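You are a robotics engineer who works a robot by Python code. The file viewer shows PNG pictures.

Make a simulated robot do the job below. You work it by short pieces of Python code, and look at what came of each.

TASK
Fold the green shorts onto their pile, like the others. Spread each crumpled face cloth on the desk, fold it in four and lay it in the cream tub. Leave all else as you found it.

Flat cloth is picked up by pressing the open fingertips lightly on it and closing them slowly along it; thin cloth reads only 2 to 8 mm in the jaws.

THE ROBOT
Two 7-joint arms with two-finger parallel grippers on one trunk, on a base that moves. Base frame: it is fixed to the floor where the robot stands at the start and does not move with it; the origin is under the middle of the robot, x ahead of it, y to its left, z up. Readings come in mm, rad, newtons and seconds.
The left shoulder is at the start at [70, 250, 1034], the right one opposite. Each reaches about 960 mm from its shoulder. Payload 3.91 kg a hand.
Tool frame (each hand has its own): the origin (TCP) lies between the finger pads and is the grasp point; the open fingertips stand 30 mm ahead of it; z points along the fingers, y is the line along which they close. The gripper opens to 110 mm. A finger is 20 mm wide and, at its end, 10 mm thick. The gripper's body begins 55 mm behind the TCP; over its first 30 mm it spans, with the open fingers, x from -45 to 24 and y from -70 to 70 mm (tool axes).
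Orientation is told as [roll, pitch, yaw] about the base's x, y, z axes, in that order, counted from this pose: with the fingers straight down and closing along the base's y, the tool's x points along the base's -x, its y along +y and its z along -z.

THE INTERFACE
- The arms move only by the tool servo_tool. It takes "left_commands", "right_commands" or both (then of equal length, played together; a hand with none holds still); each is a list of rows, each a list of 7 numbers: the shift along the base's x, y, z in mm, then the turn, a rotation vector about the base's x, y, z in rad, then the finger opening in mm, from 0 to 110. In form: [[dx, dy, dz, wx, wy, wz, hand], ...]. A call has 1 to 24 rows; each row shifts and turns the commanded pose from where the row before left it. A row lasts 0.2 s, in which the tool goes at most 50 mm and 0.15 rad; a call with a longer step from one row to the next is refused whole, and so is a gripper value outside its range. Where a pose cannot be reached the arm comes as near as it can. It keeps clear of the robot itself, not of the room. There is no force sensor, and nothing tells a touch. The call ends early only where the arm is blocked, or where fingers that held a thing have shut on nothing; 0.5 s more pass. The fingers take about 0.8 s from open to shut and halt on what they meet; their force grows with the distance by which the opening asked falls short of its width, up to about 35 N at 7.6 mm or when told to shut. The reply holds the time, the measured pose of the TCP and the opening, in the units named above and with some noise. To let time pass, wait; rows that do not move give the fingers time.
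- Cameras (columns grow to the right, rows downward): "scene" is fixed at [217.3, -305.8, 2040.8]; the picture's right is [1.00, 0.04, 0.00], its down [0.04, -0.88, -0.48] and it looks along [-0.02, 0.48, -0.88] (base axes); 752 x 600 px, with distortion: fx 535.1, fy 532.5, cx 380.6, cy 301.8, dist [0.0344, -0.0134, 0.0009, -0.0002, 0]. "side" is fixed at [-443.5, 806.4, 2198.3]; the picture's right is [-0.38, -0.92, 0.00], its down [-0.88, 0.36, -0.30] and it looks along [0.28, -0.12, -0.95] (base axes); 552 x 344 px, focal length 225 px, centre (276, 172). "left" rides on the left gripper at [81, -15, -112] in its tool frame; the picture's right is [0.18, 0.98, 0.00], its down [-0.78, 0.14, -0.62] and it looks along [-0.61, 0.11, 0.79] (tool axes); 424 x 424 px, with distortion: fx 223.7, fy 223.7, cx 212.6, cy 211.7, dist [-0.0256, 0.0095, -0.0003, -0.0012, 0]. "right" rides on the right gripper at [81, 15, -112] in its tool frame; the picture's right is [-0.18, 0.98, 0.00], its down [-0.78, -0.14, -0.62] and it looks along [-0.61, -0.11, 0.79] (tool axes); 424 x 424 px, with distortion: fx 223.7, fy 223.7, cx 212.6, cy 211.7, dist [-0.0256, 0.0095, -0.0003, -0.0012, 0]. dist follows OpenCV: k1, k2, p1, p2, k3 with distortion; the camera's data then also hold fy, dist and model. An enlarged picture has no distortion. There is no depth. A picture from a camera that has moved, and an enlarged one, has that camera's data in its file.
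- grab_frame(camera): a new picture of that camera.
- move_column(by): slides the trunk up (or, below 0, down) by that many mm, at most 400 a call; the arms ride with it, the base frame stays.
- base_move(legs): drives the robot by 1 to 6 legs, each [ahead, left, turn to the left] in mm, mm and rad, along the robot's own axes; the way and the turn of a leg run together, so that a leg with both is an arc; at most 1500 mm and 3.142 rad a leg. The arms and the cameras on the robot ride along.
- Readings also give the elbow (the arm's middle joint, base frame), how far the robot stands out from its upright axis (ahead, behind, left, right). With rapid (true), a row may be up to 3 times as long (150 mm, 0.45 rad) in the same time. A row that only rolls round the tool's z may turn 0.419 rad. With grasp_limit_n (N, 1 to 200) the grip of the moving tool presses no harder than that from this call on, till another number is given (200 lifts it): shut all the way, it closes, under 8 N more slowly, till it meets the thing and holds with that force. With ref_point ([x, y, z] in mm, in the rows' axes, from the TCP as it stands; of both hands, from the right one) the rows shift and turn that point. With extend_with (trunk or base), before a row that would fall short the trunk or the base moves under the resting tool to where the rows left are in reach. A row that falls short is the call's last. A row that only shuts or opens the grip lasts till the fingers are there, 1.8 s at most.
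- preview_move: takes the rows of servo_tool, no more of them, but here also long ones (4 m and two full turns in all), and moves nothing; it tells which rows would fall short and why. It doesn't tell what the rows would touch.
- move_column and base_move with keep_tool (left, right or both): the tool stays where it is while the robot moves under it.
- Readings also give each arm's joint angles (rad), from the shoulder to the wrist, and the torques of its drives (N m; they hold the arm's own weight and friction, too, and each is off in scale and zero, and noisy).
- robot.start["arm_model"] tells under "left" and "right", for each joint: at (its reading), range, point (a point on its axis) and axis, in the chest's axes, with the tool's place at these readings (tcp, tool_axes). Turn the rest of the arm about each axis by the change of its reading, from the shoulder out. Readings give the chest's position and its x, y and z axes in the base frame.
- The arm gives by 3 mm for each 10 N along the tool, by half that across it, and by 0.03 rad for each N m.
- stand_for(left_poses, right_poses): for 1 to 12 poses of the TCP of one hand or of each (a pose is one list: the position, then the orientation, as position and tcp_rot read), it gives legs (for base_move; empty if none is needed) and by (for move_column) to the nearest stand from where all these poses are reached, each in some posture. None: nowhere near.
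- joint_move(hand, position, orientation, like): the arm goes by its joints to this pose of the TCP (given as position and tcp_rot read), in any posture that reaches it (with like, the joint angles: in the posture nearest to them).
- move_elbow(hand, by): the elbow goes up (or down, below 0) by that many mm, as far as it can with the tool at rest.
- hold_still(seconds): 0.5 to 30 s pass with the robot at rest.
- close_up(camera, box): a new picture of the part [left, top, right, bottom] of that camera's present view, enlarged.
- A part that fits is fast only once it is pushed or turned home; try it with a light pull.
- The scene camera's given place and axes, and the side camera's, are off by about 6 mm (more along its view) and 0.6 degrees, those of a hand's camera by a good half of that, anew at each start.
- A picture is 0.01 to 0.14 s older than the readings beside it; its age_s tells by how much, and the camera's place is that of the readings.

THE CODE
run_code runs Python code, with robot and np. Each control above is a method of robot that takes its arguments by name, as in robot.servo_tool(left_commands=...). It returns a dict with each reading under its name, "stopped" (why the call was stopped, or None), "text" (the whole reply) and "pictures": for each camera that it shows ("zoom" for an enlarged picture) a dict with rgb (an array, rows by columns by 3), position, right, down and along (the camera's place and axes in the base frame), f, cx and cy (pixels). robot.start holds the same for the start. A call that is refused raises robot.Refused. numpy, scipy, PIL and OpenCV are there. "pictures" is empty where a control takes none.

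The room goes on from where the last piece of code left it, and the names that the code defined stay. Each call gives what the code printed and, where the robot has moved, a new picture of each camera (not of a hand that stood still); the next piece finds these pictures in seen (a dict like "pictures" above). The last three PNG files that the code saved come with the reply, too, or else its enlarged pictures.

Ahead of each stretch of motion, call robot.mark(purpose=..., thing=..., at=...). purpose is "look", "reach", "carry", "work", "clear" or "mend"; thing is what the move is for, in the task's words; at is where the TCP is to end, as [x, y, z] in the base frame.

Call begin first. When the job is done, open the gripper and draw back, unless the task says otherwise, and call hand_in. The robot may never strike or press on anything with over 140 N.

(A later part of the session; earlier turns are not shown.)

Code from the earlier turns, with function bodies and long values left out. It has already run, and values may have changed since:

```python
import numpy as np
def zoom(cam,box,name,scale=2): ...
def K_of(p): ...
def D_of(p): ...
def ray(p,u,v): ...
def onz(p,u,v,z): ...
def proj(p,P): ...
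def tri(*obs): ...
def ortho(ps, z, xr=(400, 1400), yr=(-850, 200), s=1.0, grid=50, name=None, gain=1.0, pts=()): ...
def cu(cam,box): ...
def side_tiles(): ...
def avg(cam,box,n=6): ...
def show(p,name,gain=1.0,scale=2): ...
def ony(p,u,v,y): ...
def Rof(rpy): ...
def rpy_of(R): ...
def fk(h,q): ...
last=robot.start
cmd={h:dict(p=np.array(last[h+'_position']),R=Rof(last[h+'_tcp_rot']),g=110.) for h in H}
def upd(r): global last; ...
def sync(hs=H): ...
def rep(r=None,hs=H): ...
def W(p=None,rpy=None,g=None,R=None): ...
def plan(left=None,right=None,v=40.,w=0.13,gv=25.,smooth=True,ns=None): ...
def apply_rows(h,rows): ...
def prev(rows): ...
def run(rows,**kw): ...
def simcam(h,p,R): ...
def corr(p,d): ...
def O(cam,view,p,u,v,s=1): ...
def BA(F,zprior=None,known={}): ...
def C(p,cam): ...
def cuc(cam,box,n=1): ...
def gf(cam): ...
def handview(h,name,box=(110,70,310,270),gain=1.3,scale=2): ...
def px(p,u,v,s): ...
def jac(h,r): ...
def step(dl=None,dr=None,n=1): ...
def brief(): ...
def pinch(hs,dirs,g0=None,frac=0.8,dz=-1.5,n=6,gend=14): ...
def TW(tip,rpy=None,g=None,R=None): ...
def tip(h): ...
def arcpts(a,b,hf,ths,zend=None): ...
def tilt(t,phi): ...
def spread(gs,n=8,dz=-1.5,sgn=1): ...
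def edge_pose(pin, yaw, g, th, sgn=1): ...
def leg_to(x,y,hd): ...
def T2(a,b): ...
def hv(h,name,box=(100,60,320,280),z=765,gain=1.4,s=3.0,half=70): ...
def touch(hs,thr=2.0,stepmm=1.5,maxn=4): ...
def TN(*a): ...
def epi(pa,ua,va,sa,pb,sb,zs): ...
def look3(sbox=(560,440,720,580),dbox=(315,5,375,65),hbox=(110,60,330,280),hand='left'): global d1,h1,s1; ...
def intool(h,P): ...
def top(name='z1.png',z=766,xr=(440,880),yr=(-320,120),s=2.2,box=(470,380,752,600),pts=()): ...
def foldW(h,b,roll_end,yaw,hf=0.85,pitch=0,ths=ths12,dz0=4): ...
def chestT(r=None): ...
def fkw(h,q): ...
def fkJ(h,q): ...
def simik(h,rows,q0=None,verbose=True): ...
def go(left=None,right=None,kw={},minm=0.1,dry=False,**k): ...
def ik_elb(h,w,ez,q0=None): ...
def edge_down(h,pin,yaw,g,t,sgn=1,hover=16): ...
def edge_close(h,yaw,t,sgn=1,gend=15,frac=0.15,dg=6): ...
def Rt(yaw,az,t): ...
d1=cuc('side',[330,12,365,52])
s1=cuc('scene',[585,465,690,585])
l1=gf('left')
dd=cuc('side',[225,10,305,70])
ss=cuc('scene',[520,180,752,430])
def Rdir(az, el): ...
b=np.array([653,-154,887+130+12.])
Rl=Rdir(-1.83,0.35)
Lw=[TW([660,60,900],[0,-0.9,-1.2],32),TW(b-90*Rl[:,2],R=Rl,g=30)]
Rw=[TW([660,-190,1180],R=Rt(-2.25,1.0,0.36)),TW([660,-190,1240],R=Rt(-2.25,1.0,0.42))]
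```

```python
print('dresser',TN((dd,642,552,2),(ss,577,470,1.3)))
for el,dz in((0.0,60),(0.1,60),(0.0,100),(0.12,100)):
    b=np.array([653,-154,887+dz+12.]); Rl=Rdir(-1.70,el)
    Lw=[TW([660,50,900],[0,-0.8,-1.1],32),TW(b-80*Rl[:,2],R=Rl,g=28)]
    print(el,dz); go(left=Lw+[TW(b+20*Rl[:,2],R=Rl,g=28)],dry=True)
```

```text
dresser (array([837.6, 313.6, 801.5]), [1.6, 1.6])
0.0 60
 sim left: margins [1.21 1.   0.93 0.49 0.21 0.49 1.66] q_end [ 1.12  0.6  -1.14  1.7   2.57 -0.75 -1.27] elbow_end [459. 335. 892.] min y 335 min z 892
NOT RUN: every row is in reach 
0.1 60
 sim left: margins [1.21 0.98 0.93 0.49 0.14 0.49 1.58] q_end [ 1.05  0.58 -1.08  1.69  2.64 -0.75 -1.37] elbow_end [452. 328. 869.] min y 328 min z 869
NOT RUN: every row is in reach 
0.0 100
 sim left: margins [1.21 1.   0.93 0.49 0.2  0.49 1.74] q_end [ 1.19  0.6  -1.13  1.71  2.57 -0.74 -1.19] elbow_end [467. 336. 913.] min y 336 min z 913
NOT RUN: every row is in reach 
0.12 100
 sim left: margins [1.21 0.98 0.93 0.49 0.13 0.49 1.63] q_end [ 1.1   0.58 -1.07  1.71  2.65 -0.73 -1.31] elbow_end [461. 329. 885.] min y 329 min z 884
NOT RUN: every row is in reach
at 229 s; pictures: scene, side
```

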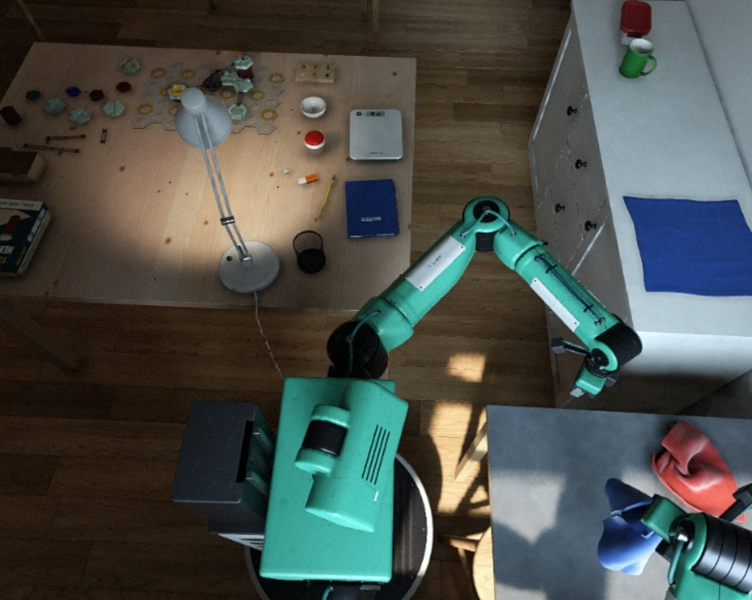

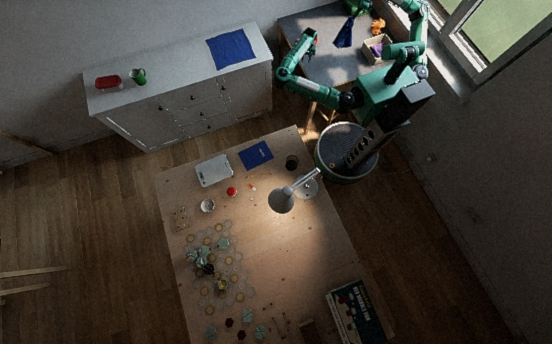

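```python
robot.mark(purpose="reach",thing="blue face cloth",at=[653,-146,960])
b=np.array([653,-154,887+60+12.]); Rl=Rdir(-1.72,0.0)
Lw=[TW([660,50,900],[0,-0.8,-1.1],32),TW(b-80*Rl[:,2],R=Rl,g=28)]
Rr=cmd['right']['R']
ok=go(left=Lw,right=[TW([660,-190,1170],R=Rr),None],w=0.14)
rep()
l1=gf('left'); show(l1,'s1.png',1.5,2)
d1=cuc('side',[325,8,365,52]); show(d1,'s2.png',2.2,2.4)
s1=cuc('scene',[585,455,700,585]); show(s1,'s3.png',1.7,1.6)
```

```text
left [669.7, -46.5, 957.8] [-2.4, -1.569, 0.689] gap 28.0 cmd [669.4 -45.2 959. ] elb [417.2, 376.0, 879.1] 
    q [1.011, 0.726, -0.955, 1.669, 2.576, -0.972, -1.279] tq [24.83, 2.4, 7.96, 4.28, 0.41, 0.35, -0.12]
right [655.0, -198.1, 1199.7] [-0.035, 0.298, -2.253] gap 2.4 cmd [ 655.2 -197.5 1198.7] elb [484.8, -536.0, 1195.0] 
    q [2.009, 0.457, -1.258, 1.477, -1.236, 1.784, 0.279] tq [23.75, -1.39, 9.23, -2.17, -0.24, -0.33, -0.12]
base [78.6, -130.1, 0.008] chest [86.2, -129.1, 1033.9] t 233.3
at 234 s; pictures: scene, right, left, side, s1.png, s2.png, s3.png
```

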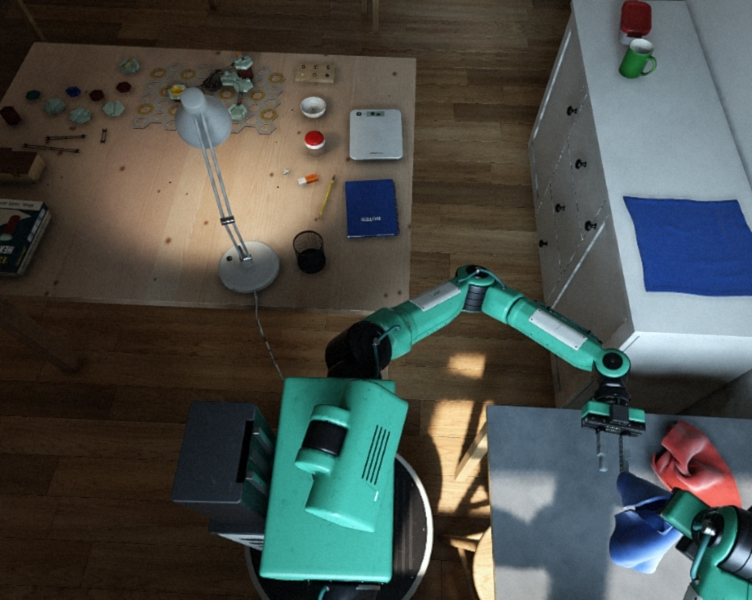

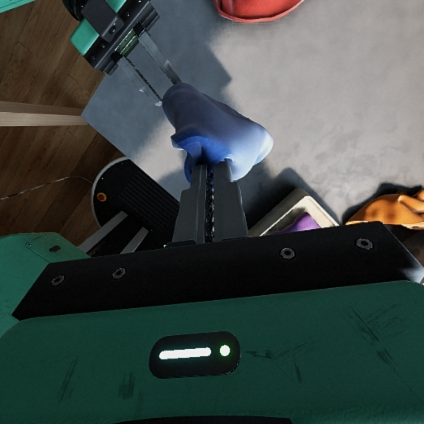

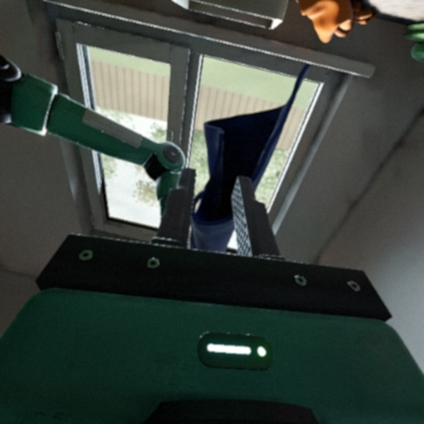

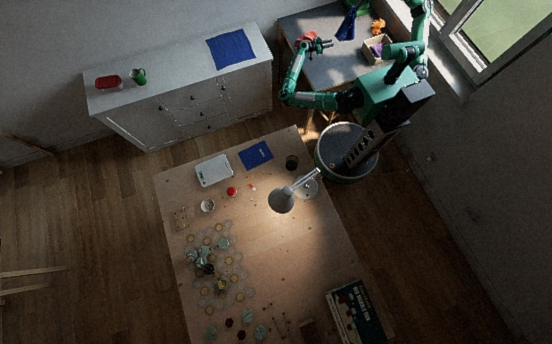

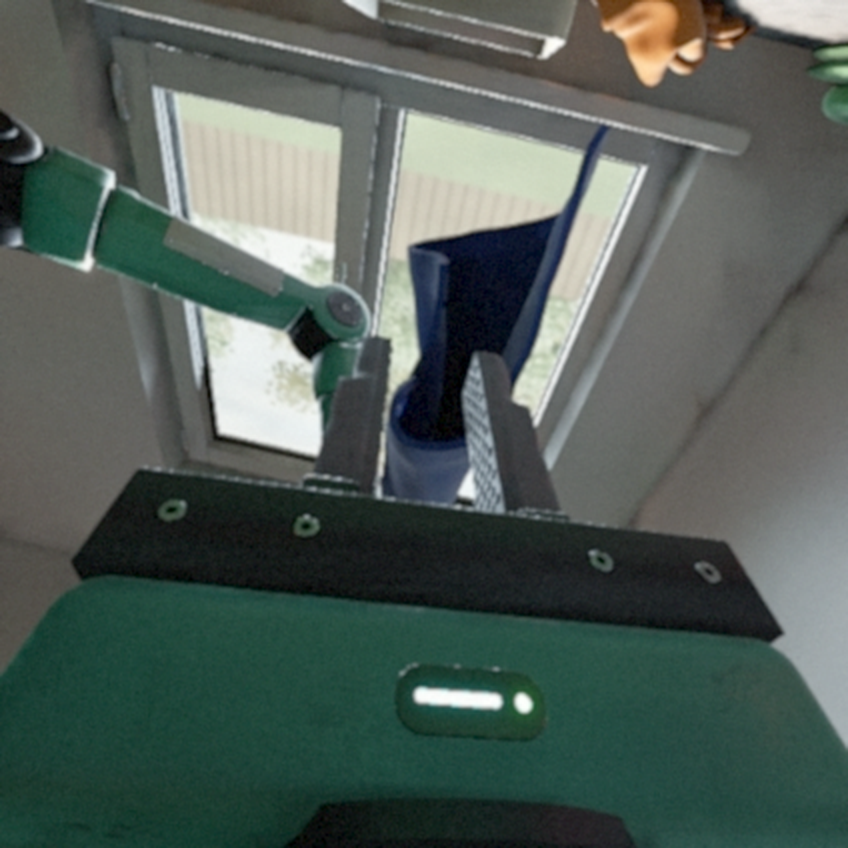

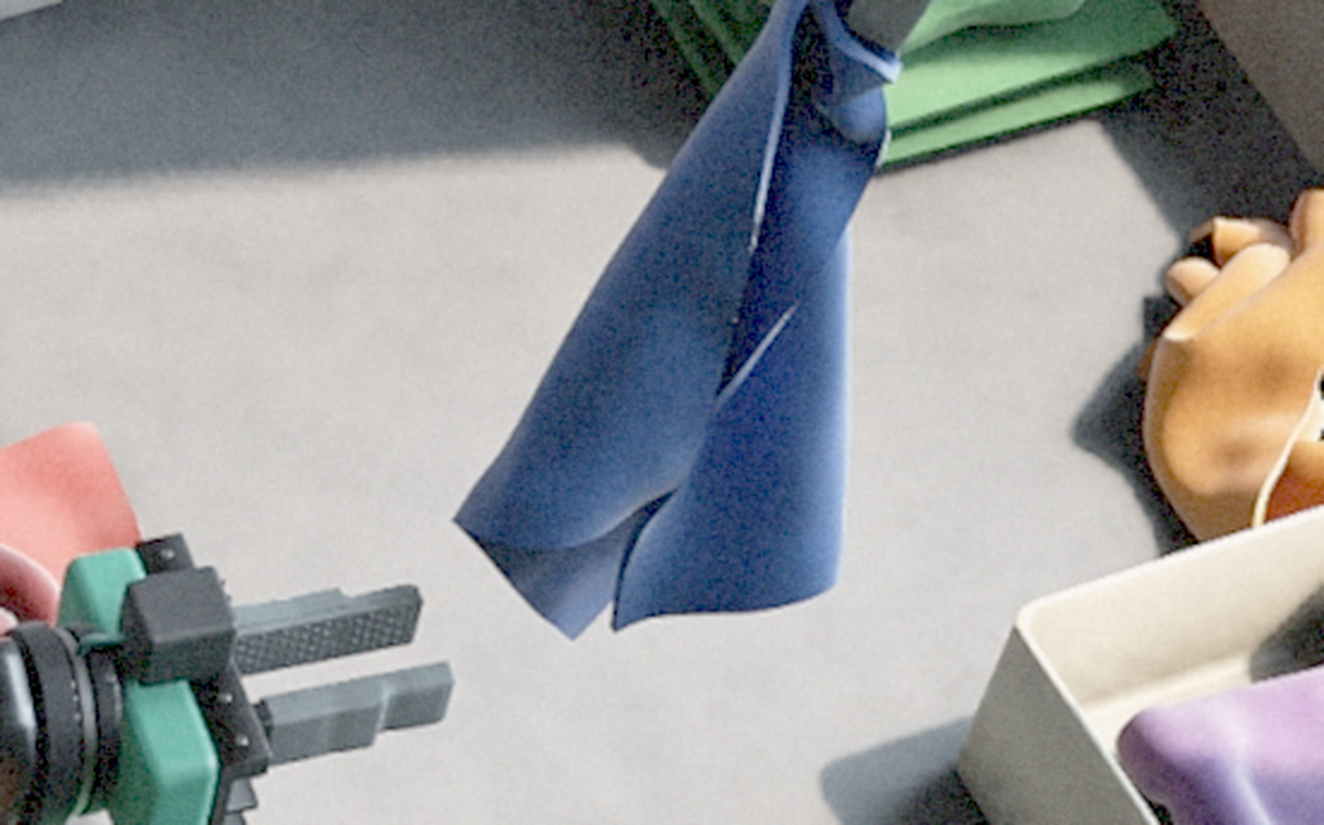

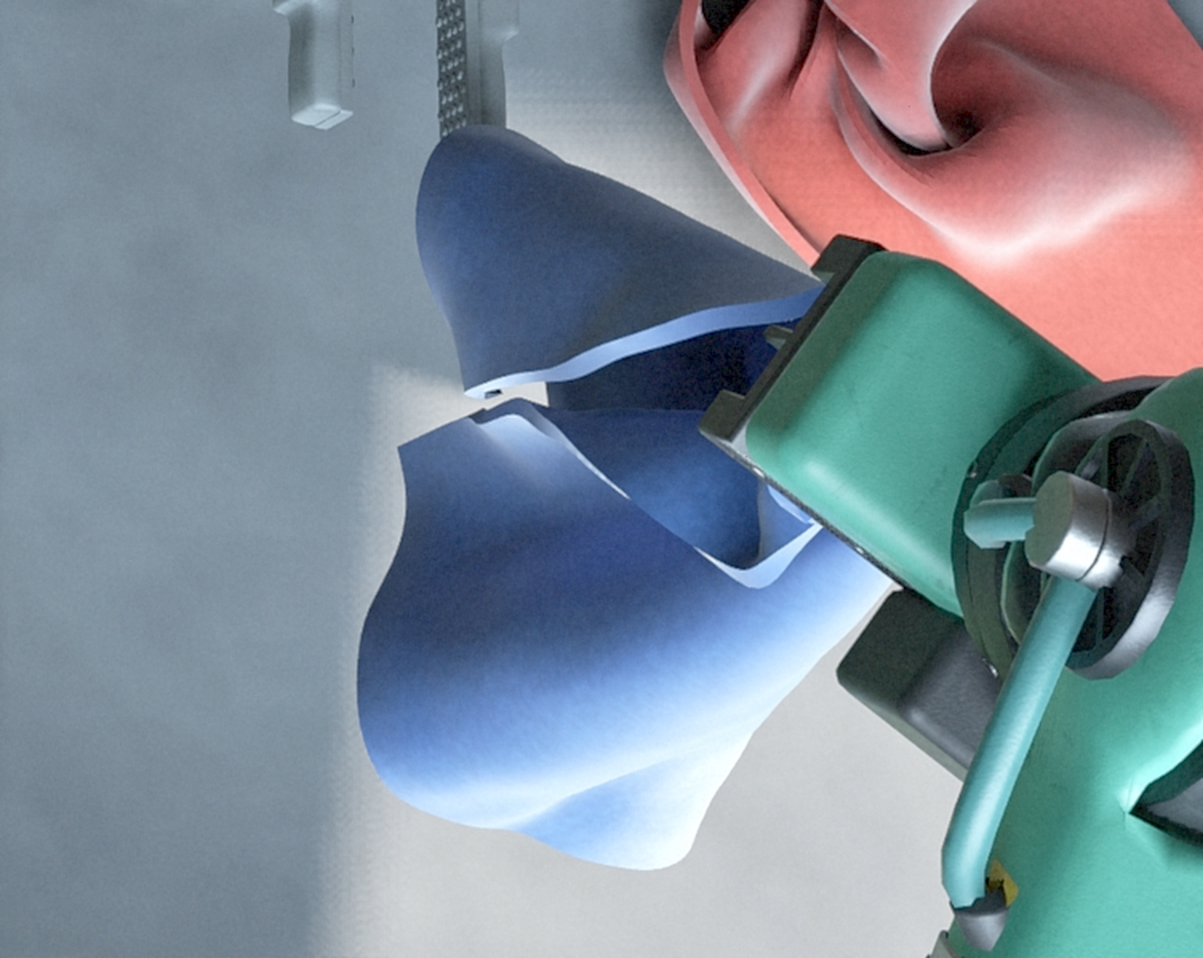

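```python
h1=cuc('left',[170,60,310,240]); show(h1,'s1.png',2.2,2)
d1=cuc('side',[325,8,365,52]); s1=cuc('scene',[585,455,700,585])
P=TN((s1,398,447,1.6),(d1,616,631,2.4)); print(P, proj(h1,[P[0]])*2)
print(intool('left',P[0]))
print(TN((s1,398,447,1.6),(d1,616,631,2.4),(l1,446,254,2)))
t=tip('left');R_=cmd['left']['R']
print('tips in scene',proj(s1,[t-R_[:,1]*19-R_[:,0]*10,t+R_[:,1]*19])*1.6,'side',proj(d1,[t-R_[:,1]*19,t+R_[:,1]*19])*2.4)
```

```text
(array([ 653.4, -151.4,  948. ]), [0.4, 0.4]) [[298.95749565 362.82653666]]
[  9.9  -1.5 106.1]
(array([ 658.5, -153.4,  939.9]), [3.7, 3.3, 2.5])
tips in scene [[351.89222066 111.04808969]
 [484.88929136 146.89642951]] side [[444.91750215 682.03376502]
 [413.84469137 605.90201833]]
at 234 s; pictures: s1.png
```

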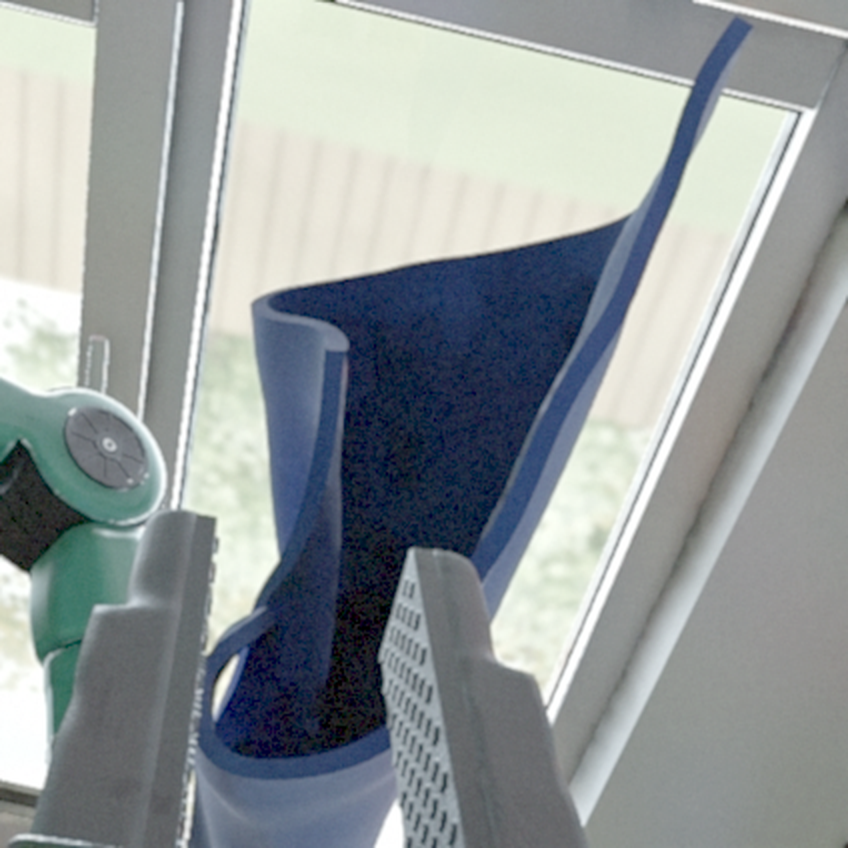

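```python
R_=cmd['left']['R']; t=tip('left')
t1=t+R_@[-3,4,50]; t2=t+R_@[-3,4,100]
ok=go(left=[TW(t1,R=R_,g=27),TW(t2,R=R_,g=27)],v=[25,17])
h1=cuc('left',[150,80,310,250]); show(h1,'s1.png',2.2,2)
d1=cuc('side',[325,8,365,52]); show(d1,'s2.png',2.2,2)
brief()
```

```text
left [658.6, -145.6, 960.4] dz -1.6 gap 28.0 tq [26.13, 0.93, 7.99, 4.91] | right [655.0, -198.5, 1199.7] dz 1.0 gap 2.4 tq [23.75, -0.74, 9.32, -2.29]
at 237 s; pictures: scene, left, side, s1.png, s2.png
```

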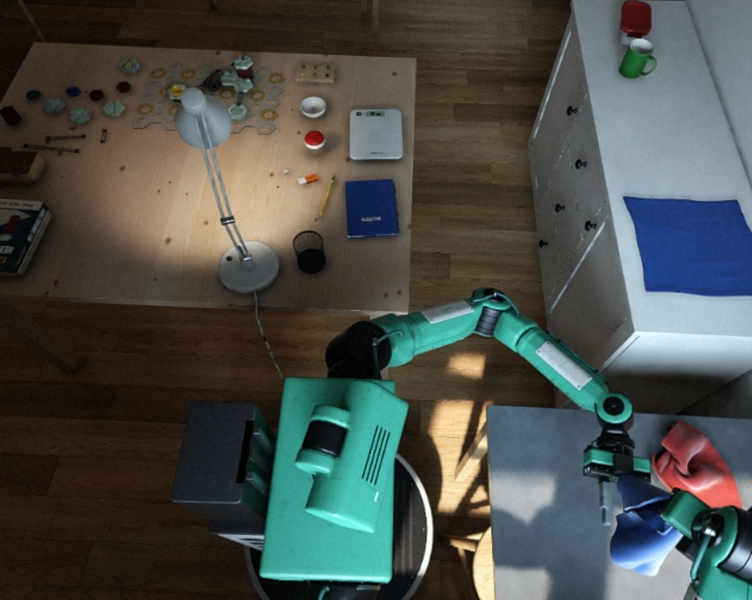

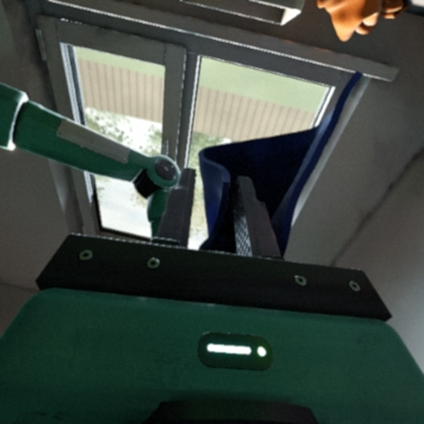

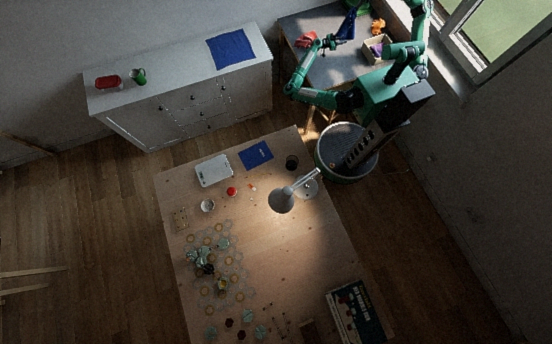

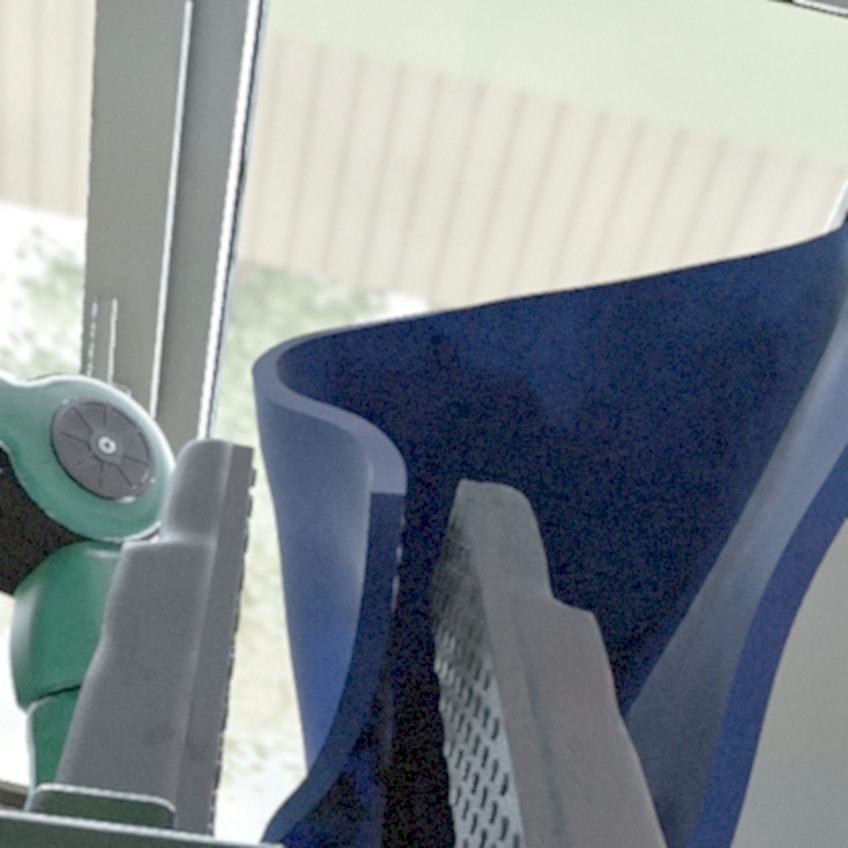

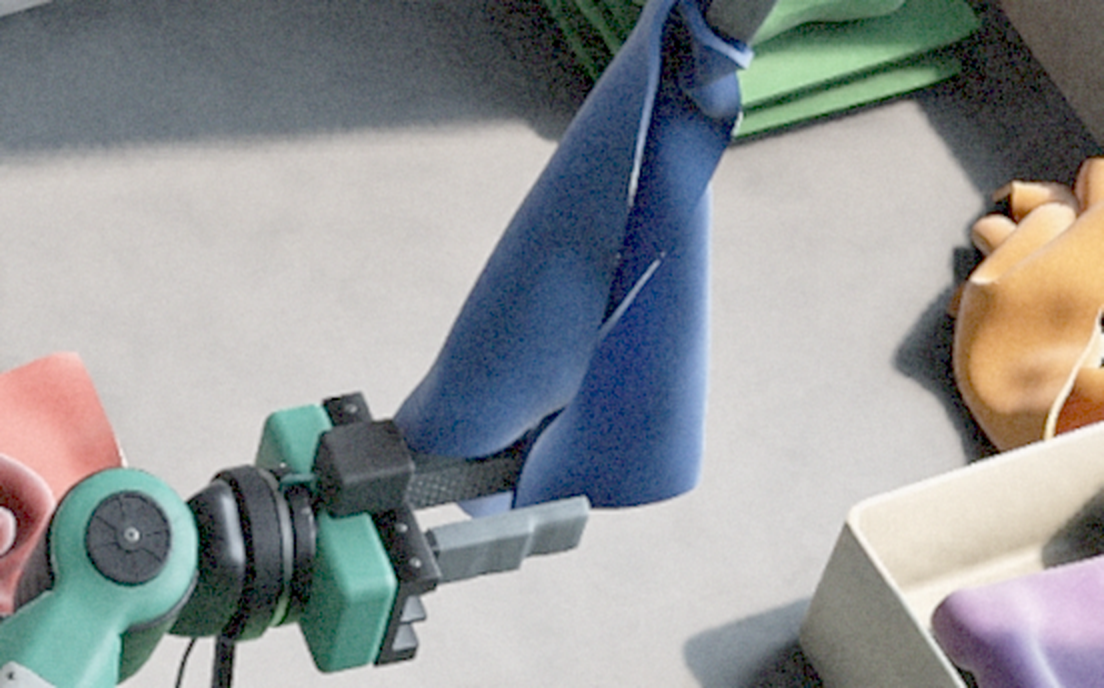

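```python
run({'left':np.array([[0,0,0,0,0,0,0.]])}); brief()
if last['left_gap']>1.5 if 'left_gap' in last else True:
    robot.mark(purpose="work",thing="blue face cloth",at=[660,-40,1170])
    Lw=[TW([657,-80,1020],[0,-1.05,-1.68]),TW([660,-45,1100],[0,-0.5,-1.6]),TW([660,-45,1140],[0,-0.3,-1.57])]
    Rw=[TW([660,-230,1150],R=Rt(-2.25,1.0,0.33)),TW([660,-245,1090],R=Rt(-2.15,1.1,0.36)),TW([660,-215,1030],R=Rt(-2.0,1.2,0.42))]
    go(left=Lw,right=Rw,dry=True)
print([k for k in last if 'left' in k])
```

```text
left [658.7, -145.5, 960.6] dz -1.4 gap 2.8 tq [26.76, 0.51, 7.91, 5.6] | right [655.0, -198.5, 1199.7] dz 1.0 gap 2.4 tq [23.6, -0.93, 9.3, -2.44]
 sim left: margins [0.96 0.9  1.19 0.79 0.47 0.27 1.91] q_end [ 2.    0.5  -1.38  1.43  2.07 -1.74 -0.48] elbow_end [ 476.  298. 1188.] min y 298 min z 896
 sim right: margins [0.97 0.88 1.31 0.74 1.52 0.23 2.74] q_end [ 1.73  0.67 -1.26  1.77 -1.34  1.52  0.04] elbow_end [ 477. -608. 1093.] min y -610 min z 1093
NOT RUN: every row is in reach 
['left_position', 'left_tcp_rot', 'left_finger_gap', 'left_joint angles', 'left_joint torques', 'left_elbow', "left joints allow a turn about the tool's z of", 'trunk travel left (down, up)']
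at 238 s; pictures: scene, left, side
```

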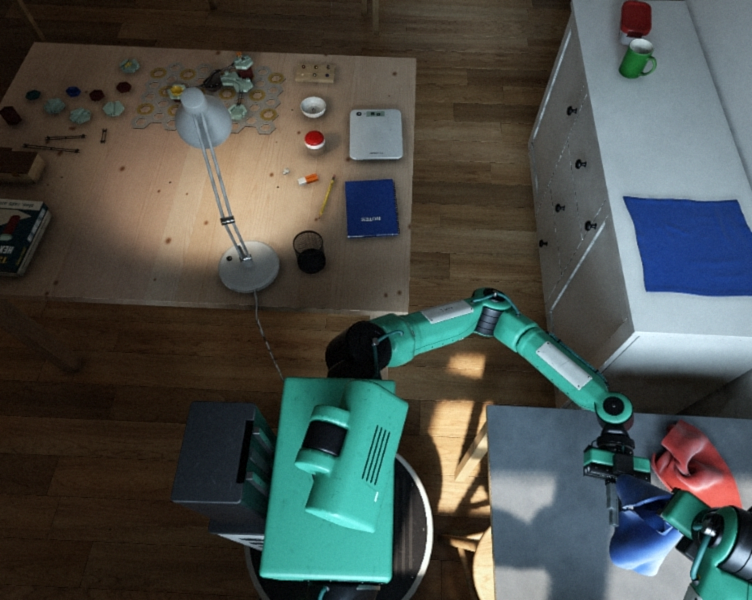

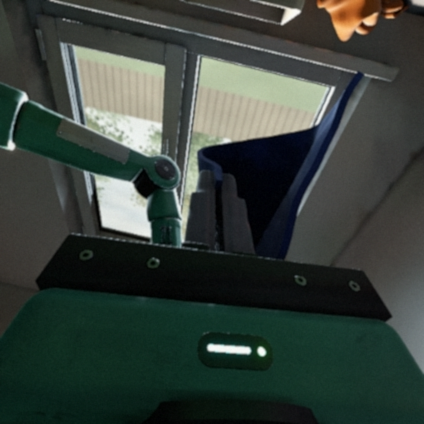

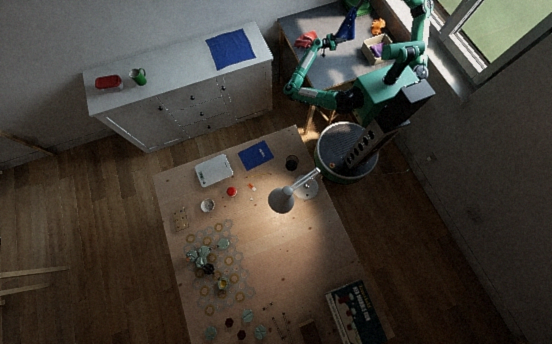

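```python
Lw=[TW([598,-140,995],[0,-1.25,-1.55]),TW([570,-90,1065],[0,-0.75,-1.45]),TW([605,-50,1140],[0,-0.35,-1.45])]
Rw=[TW([680,-200,1160],R=Rt(-2.3,1.0,0.32)),TW([700,-225,1110],R=Rt(-2.3,1.0,0.34)),TW([695,-200,1045],R=Rt(-2.2,1.1,0.4))]
print([round(float(np.linalg.norm(a['p']+30*a['R'][:,2]-b['p']-30*b['R'][:,2]))) for a,b in zip(Lw,Rw)])
ok=go(left=Lw,right=Rw,v=30)
brief()
d1=cuc('side',[315,0,385,60]); show(d1,'s2.png',2.2,2)
s1=cuc('scene',[540,400,752,600]); show(s1,'s3.png',1.7,1.5)
```

```text
[194, 193, 199]
left [604.0, -41.2, 1166.4] dz -1.8 gap 2.8 tq [25.77, -1.56, 7.69, -3.14] | right [688.5, -211.8, 1073.6] dz 1.0 gap 2.4 tq [24.12, -0.39, 9.79, -1.25]
at 243 s; pictures: scene, right, left, side, s2.png, s3.png
```

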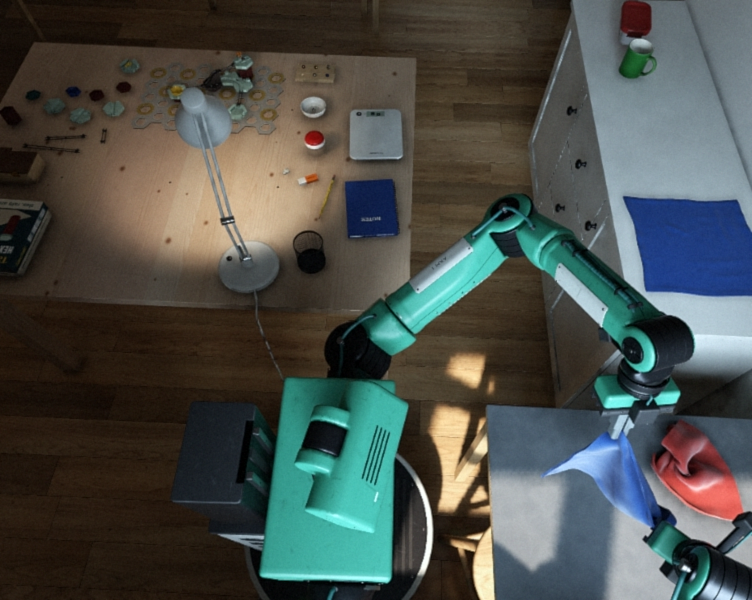

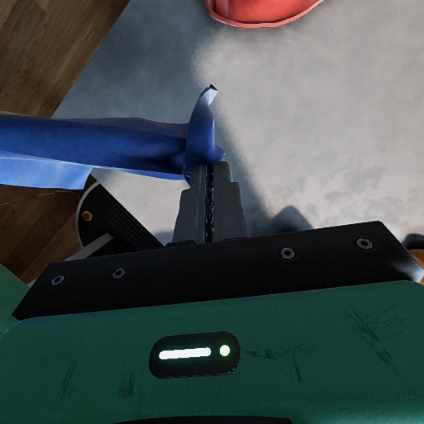

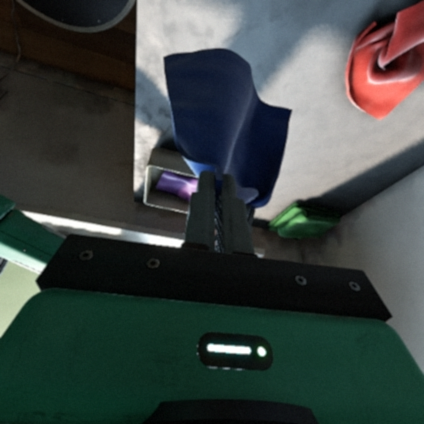

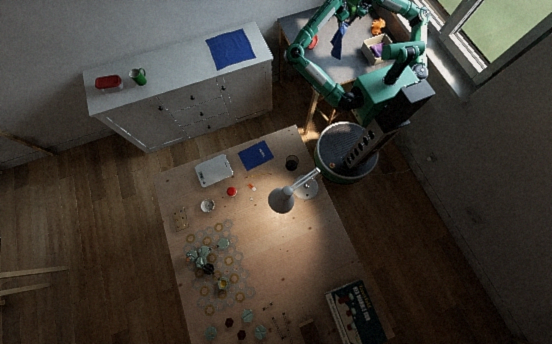

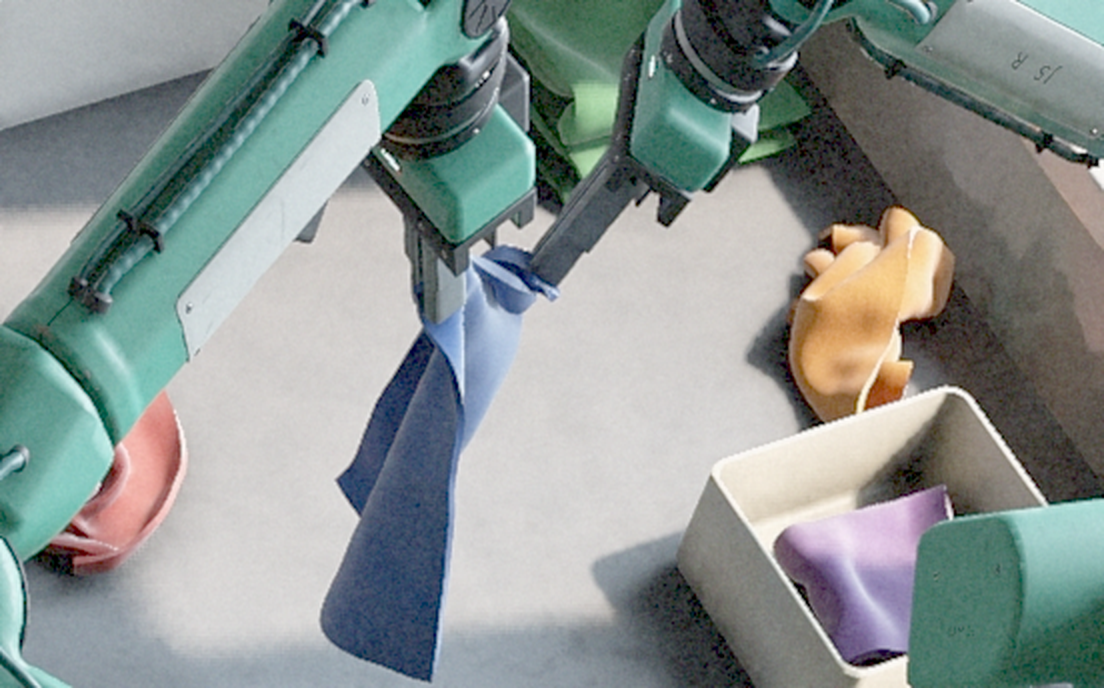

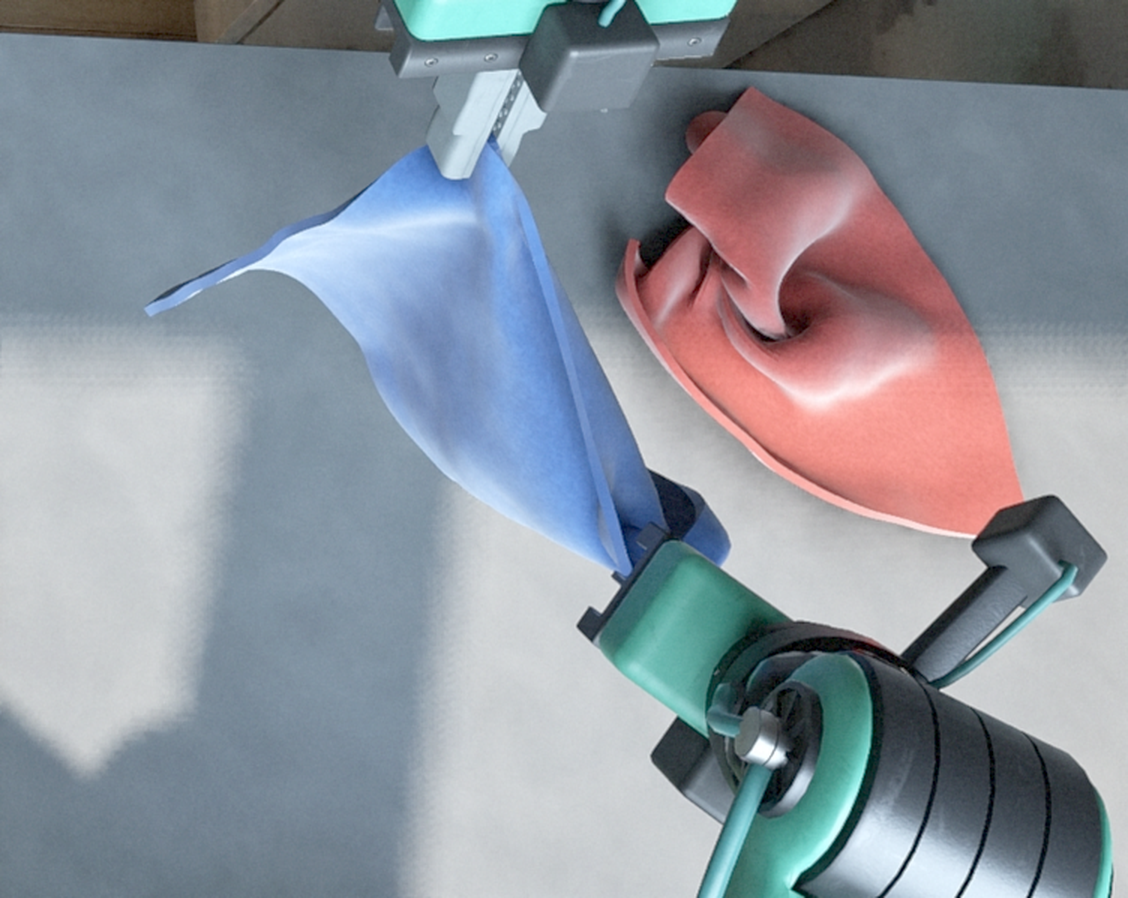

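```python
robot.mark(purpose="reach",thing="blue face cloth",at=[655,-275,960])
Rw=[TW([675,-170,985],R=Rt(-2.0,1.2,0.6)),TW([675,-172,984],R=Rt(-1.95,1.25,0.62),g=28),TW([655,-245,950],[0,1.1,-1.35],30)]
ok=go(right=Rw,v=[30,30,35])
rep()
h1=gf('right'); show(h1,'s1.png',1.8,2)
d1=cuc('side',[315,10,375,70]); show(d1,'s2.png',2.2,2)
s1=cuc('scene',[540,410,700,570]); show(s1,'s3.png',1.7,1.5)
```

```text
left [603.8, -41.1, 1166.7] [0.004, -0.351, -1.454] gap 2.6 cmd [ 603.8  -39.8 1168.2] elb [446.8, 333.0, 1200.9] 
    q [2.068, 0.6, -1.405, 1.667, 2.138, -1.609, -0.248] tq [24.26, -3.23, 7.3, -3.07, -0.12, 0.3, -0.01]
right [660.3, -270.8, 964.5] [-0.007, 1.104, -1.354] gap 30.6 cmd [ 660.9 -271.1  963.6] elb [422.0, -658.9, 935.9] 
    q [1.171, 0.822, -0.953, 1.682, -0.881, 1.297, -1.021] tq [23.04, 4.26, 10.26, 3.38, 0.42, -0.48, -0.01]
base [78.6, -130.1, 0.008] chest [86.1, -129.9, 1035.2] t 247.0
at 249 s; pictures: scene, right, side, s1.png, s2.png, s3.png
```

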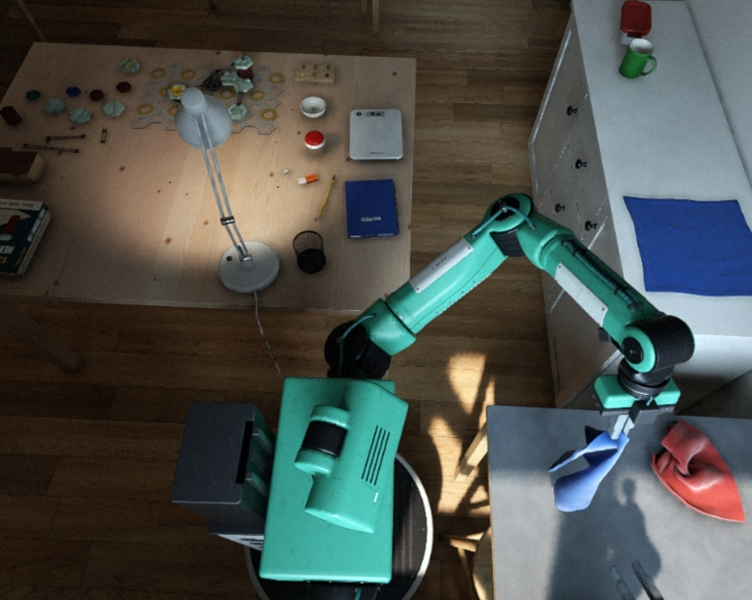

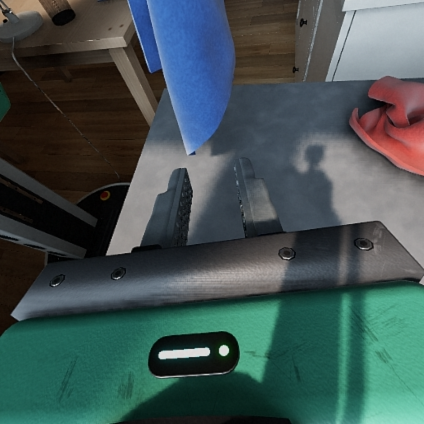

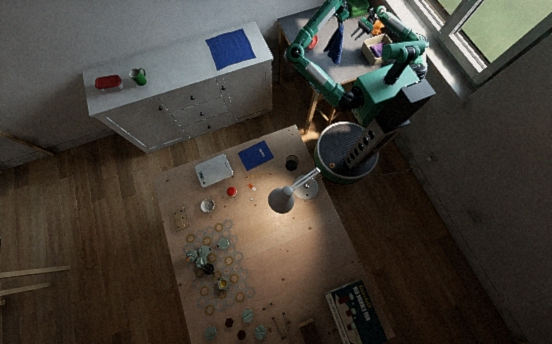

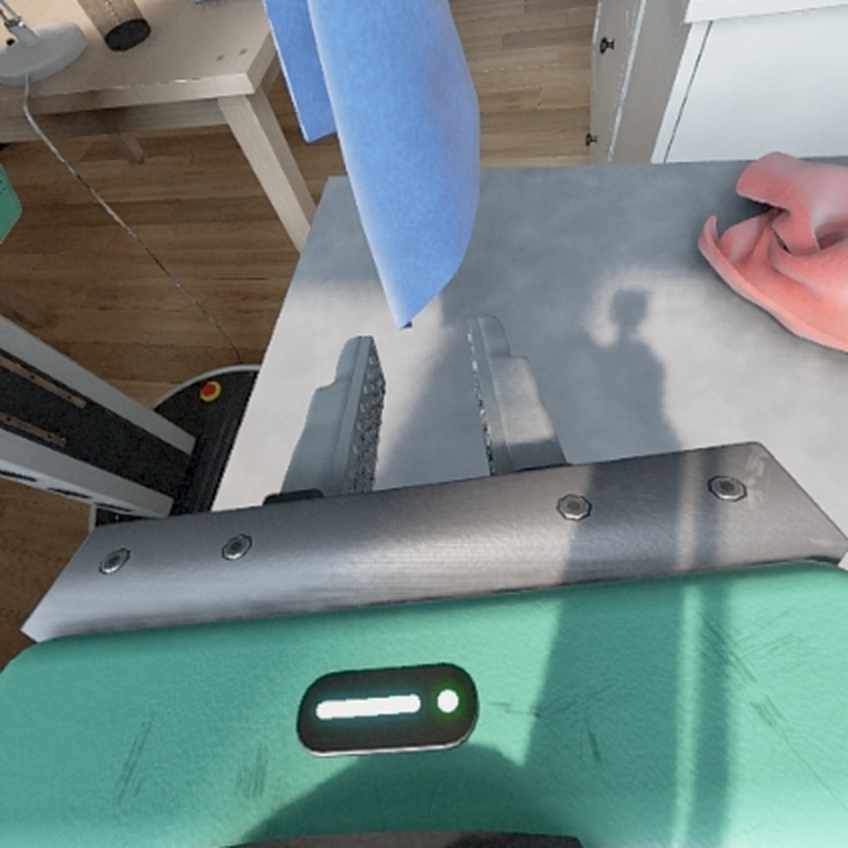

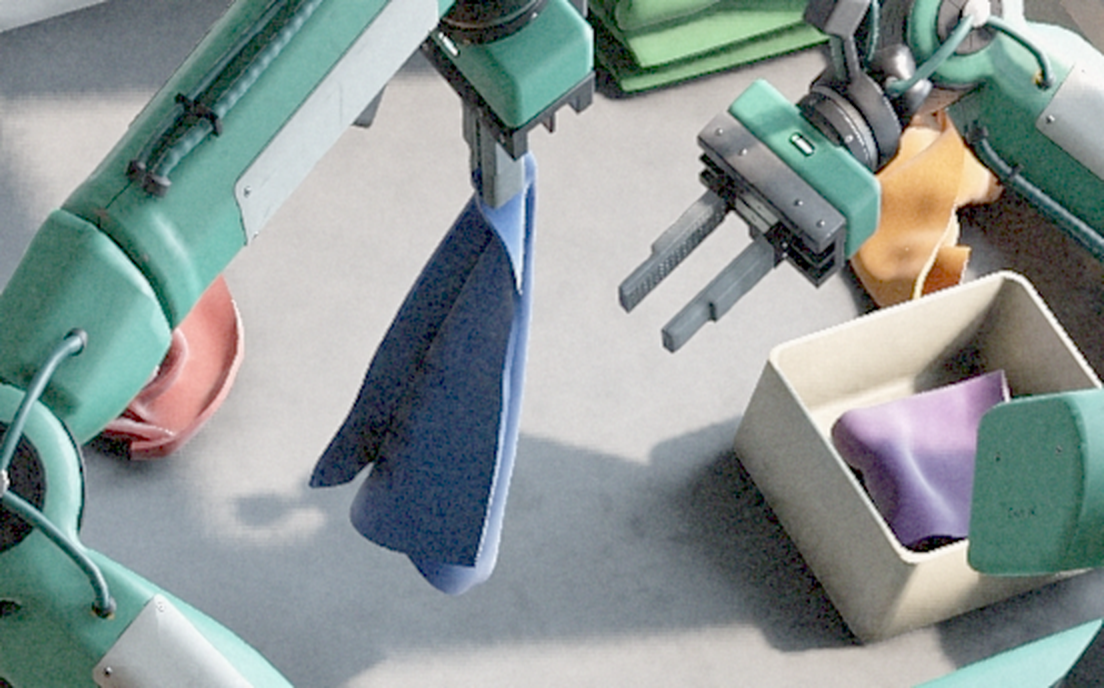

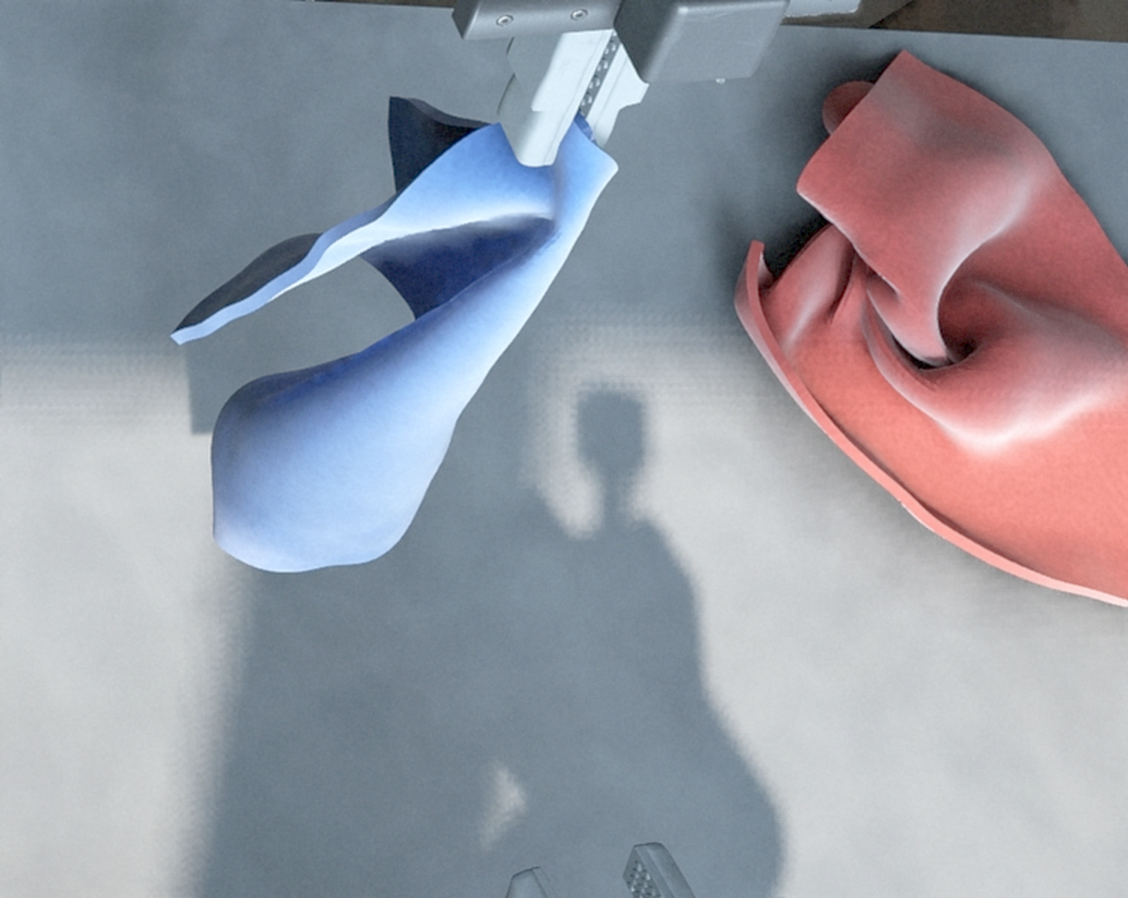

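```python
h1=gf('right'); d1=cuc('side',[315,10,375,70]); s1=cuc('scene',[540,410,700,570]); l1=gf('left')
show(h1,'s1.png',1.8,2); show(d1,'s2.png',2.2,2); show(s1,'s3.png',1.7,1.5)
print('b3',TN((s1,175,340,1.5),(d1,475,567,2),(h1,305,140,2)))
print('b1',TN((s1,390,97,1.5),(d1,310,487,2)))
print('lobe',TN((s1,320,235,1.5),(d1,352,520,2)))
print(epi(s1,320,235,1.5,d1,2,[940,920,900,880]))
```

```text
b3 (array([547.5, -69.1, 920.2]), [2.1, 2.9, 0.9])
b1 (array([624.4,  14.1, 945.6]), [5.5, 5.5])
lobe (array([613. , -23.8, 908.3]), [2.5, 2.5])
[(940, [600.0, -33.0, 940.0], [388.0, 493.0]), (920, [607.0, -28.0, 920.0], [369.0, 513.0]), (900, [614.0, -23.0, 900.0], [350.0, 533.0]), (880, [620.0, -18.0, 880.0], [332.0, 552.0])]
at 255 s; pictures: s1.png, s2.png, s3.png
```

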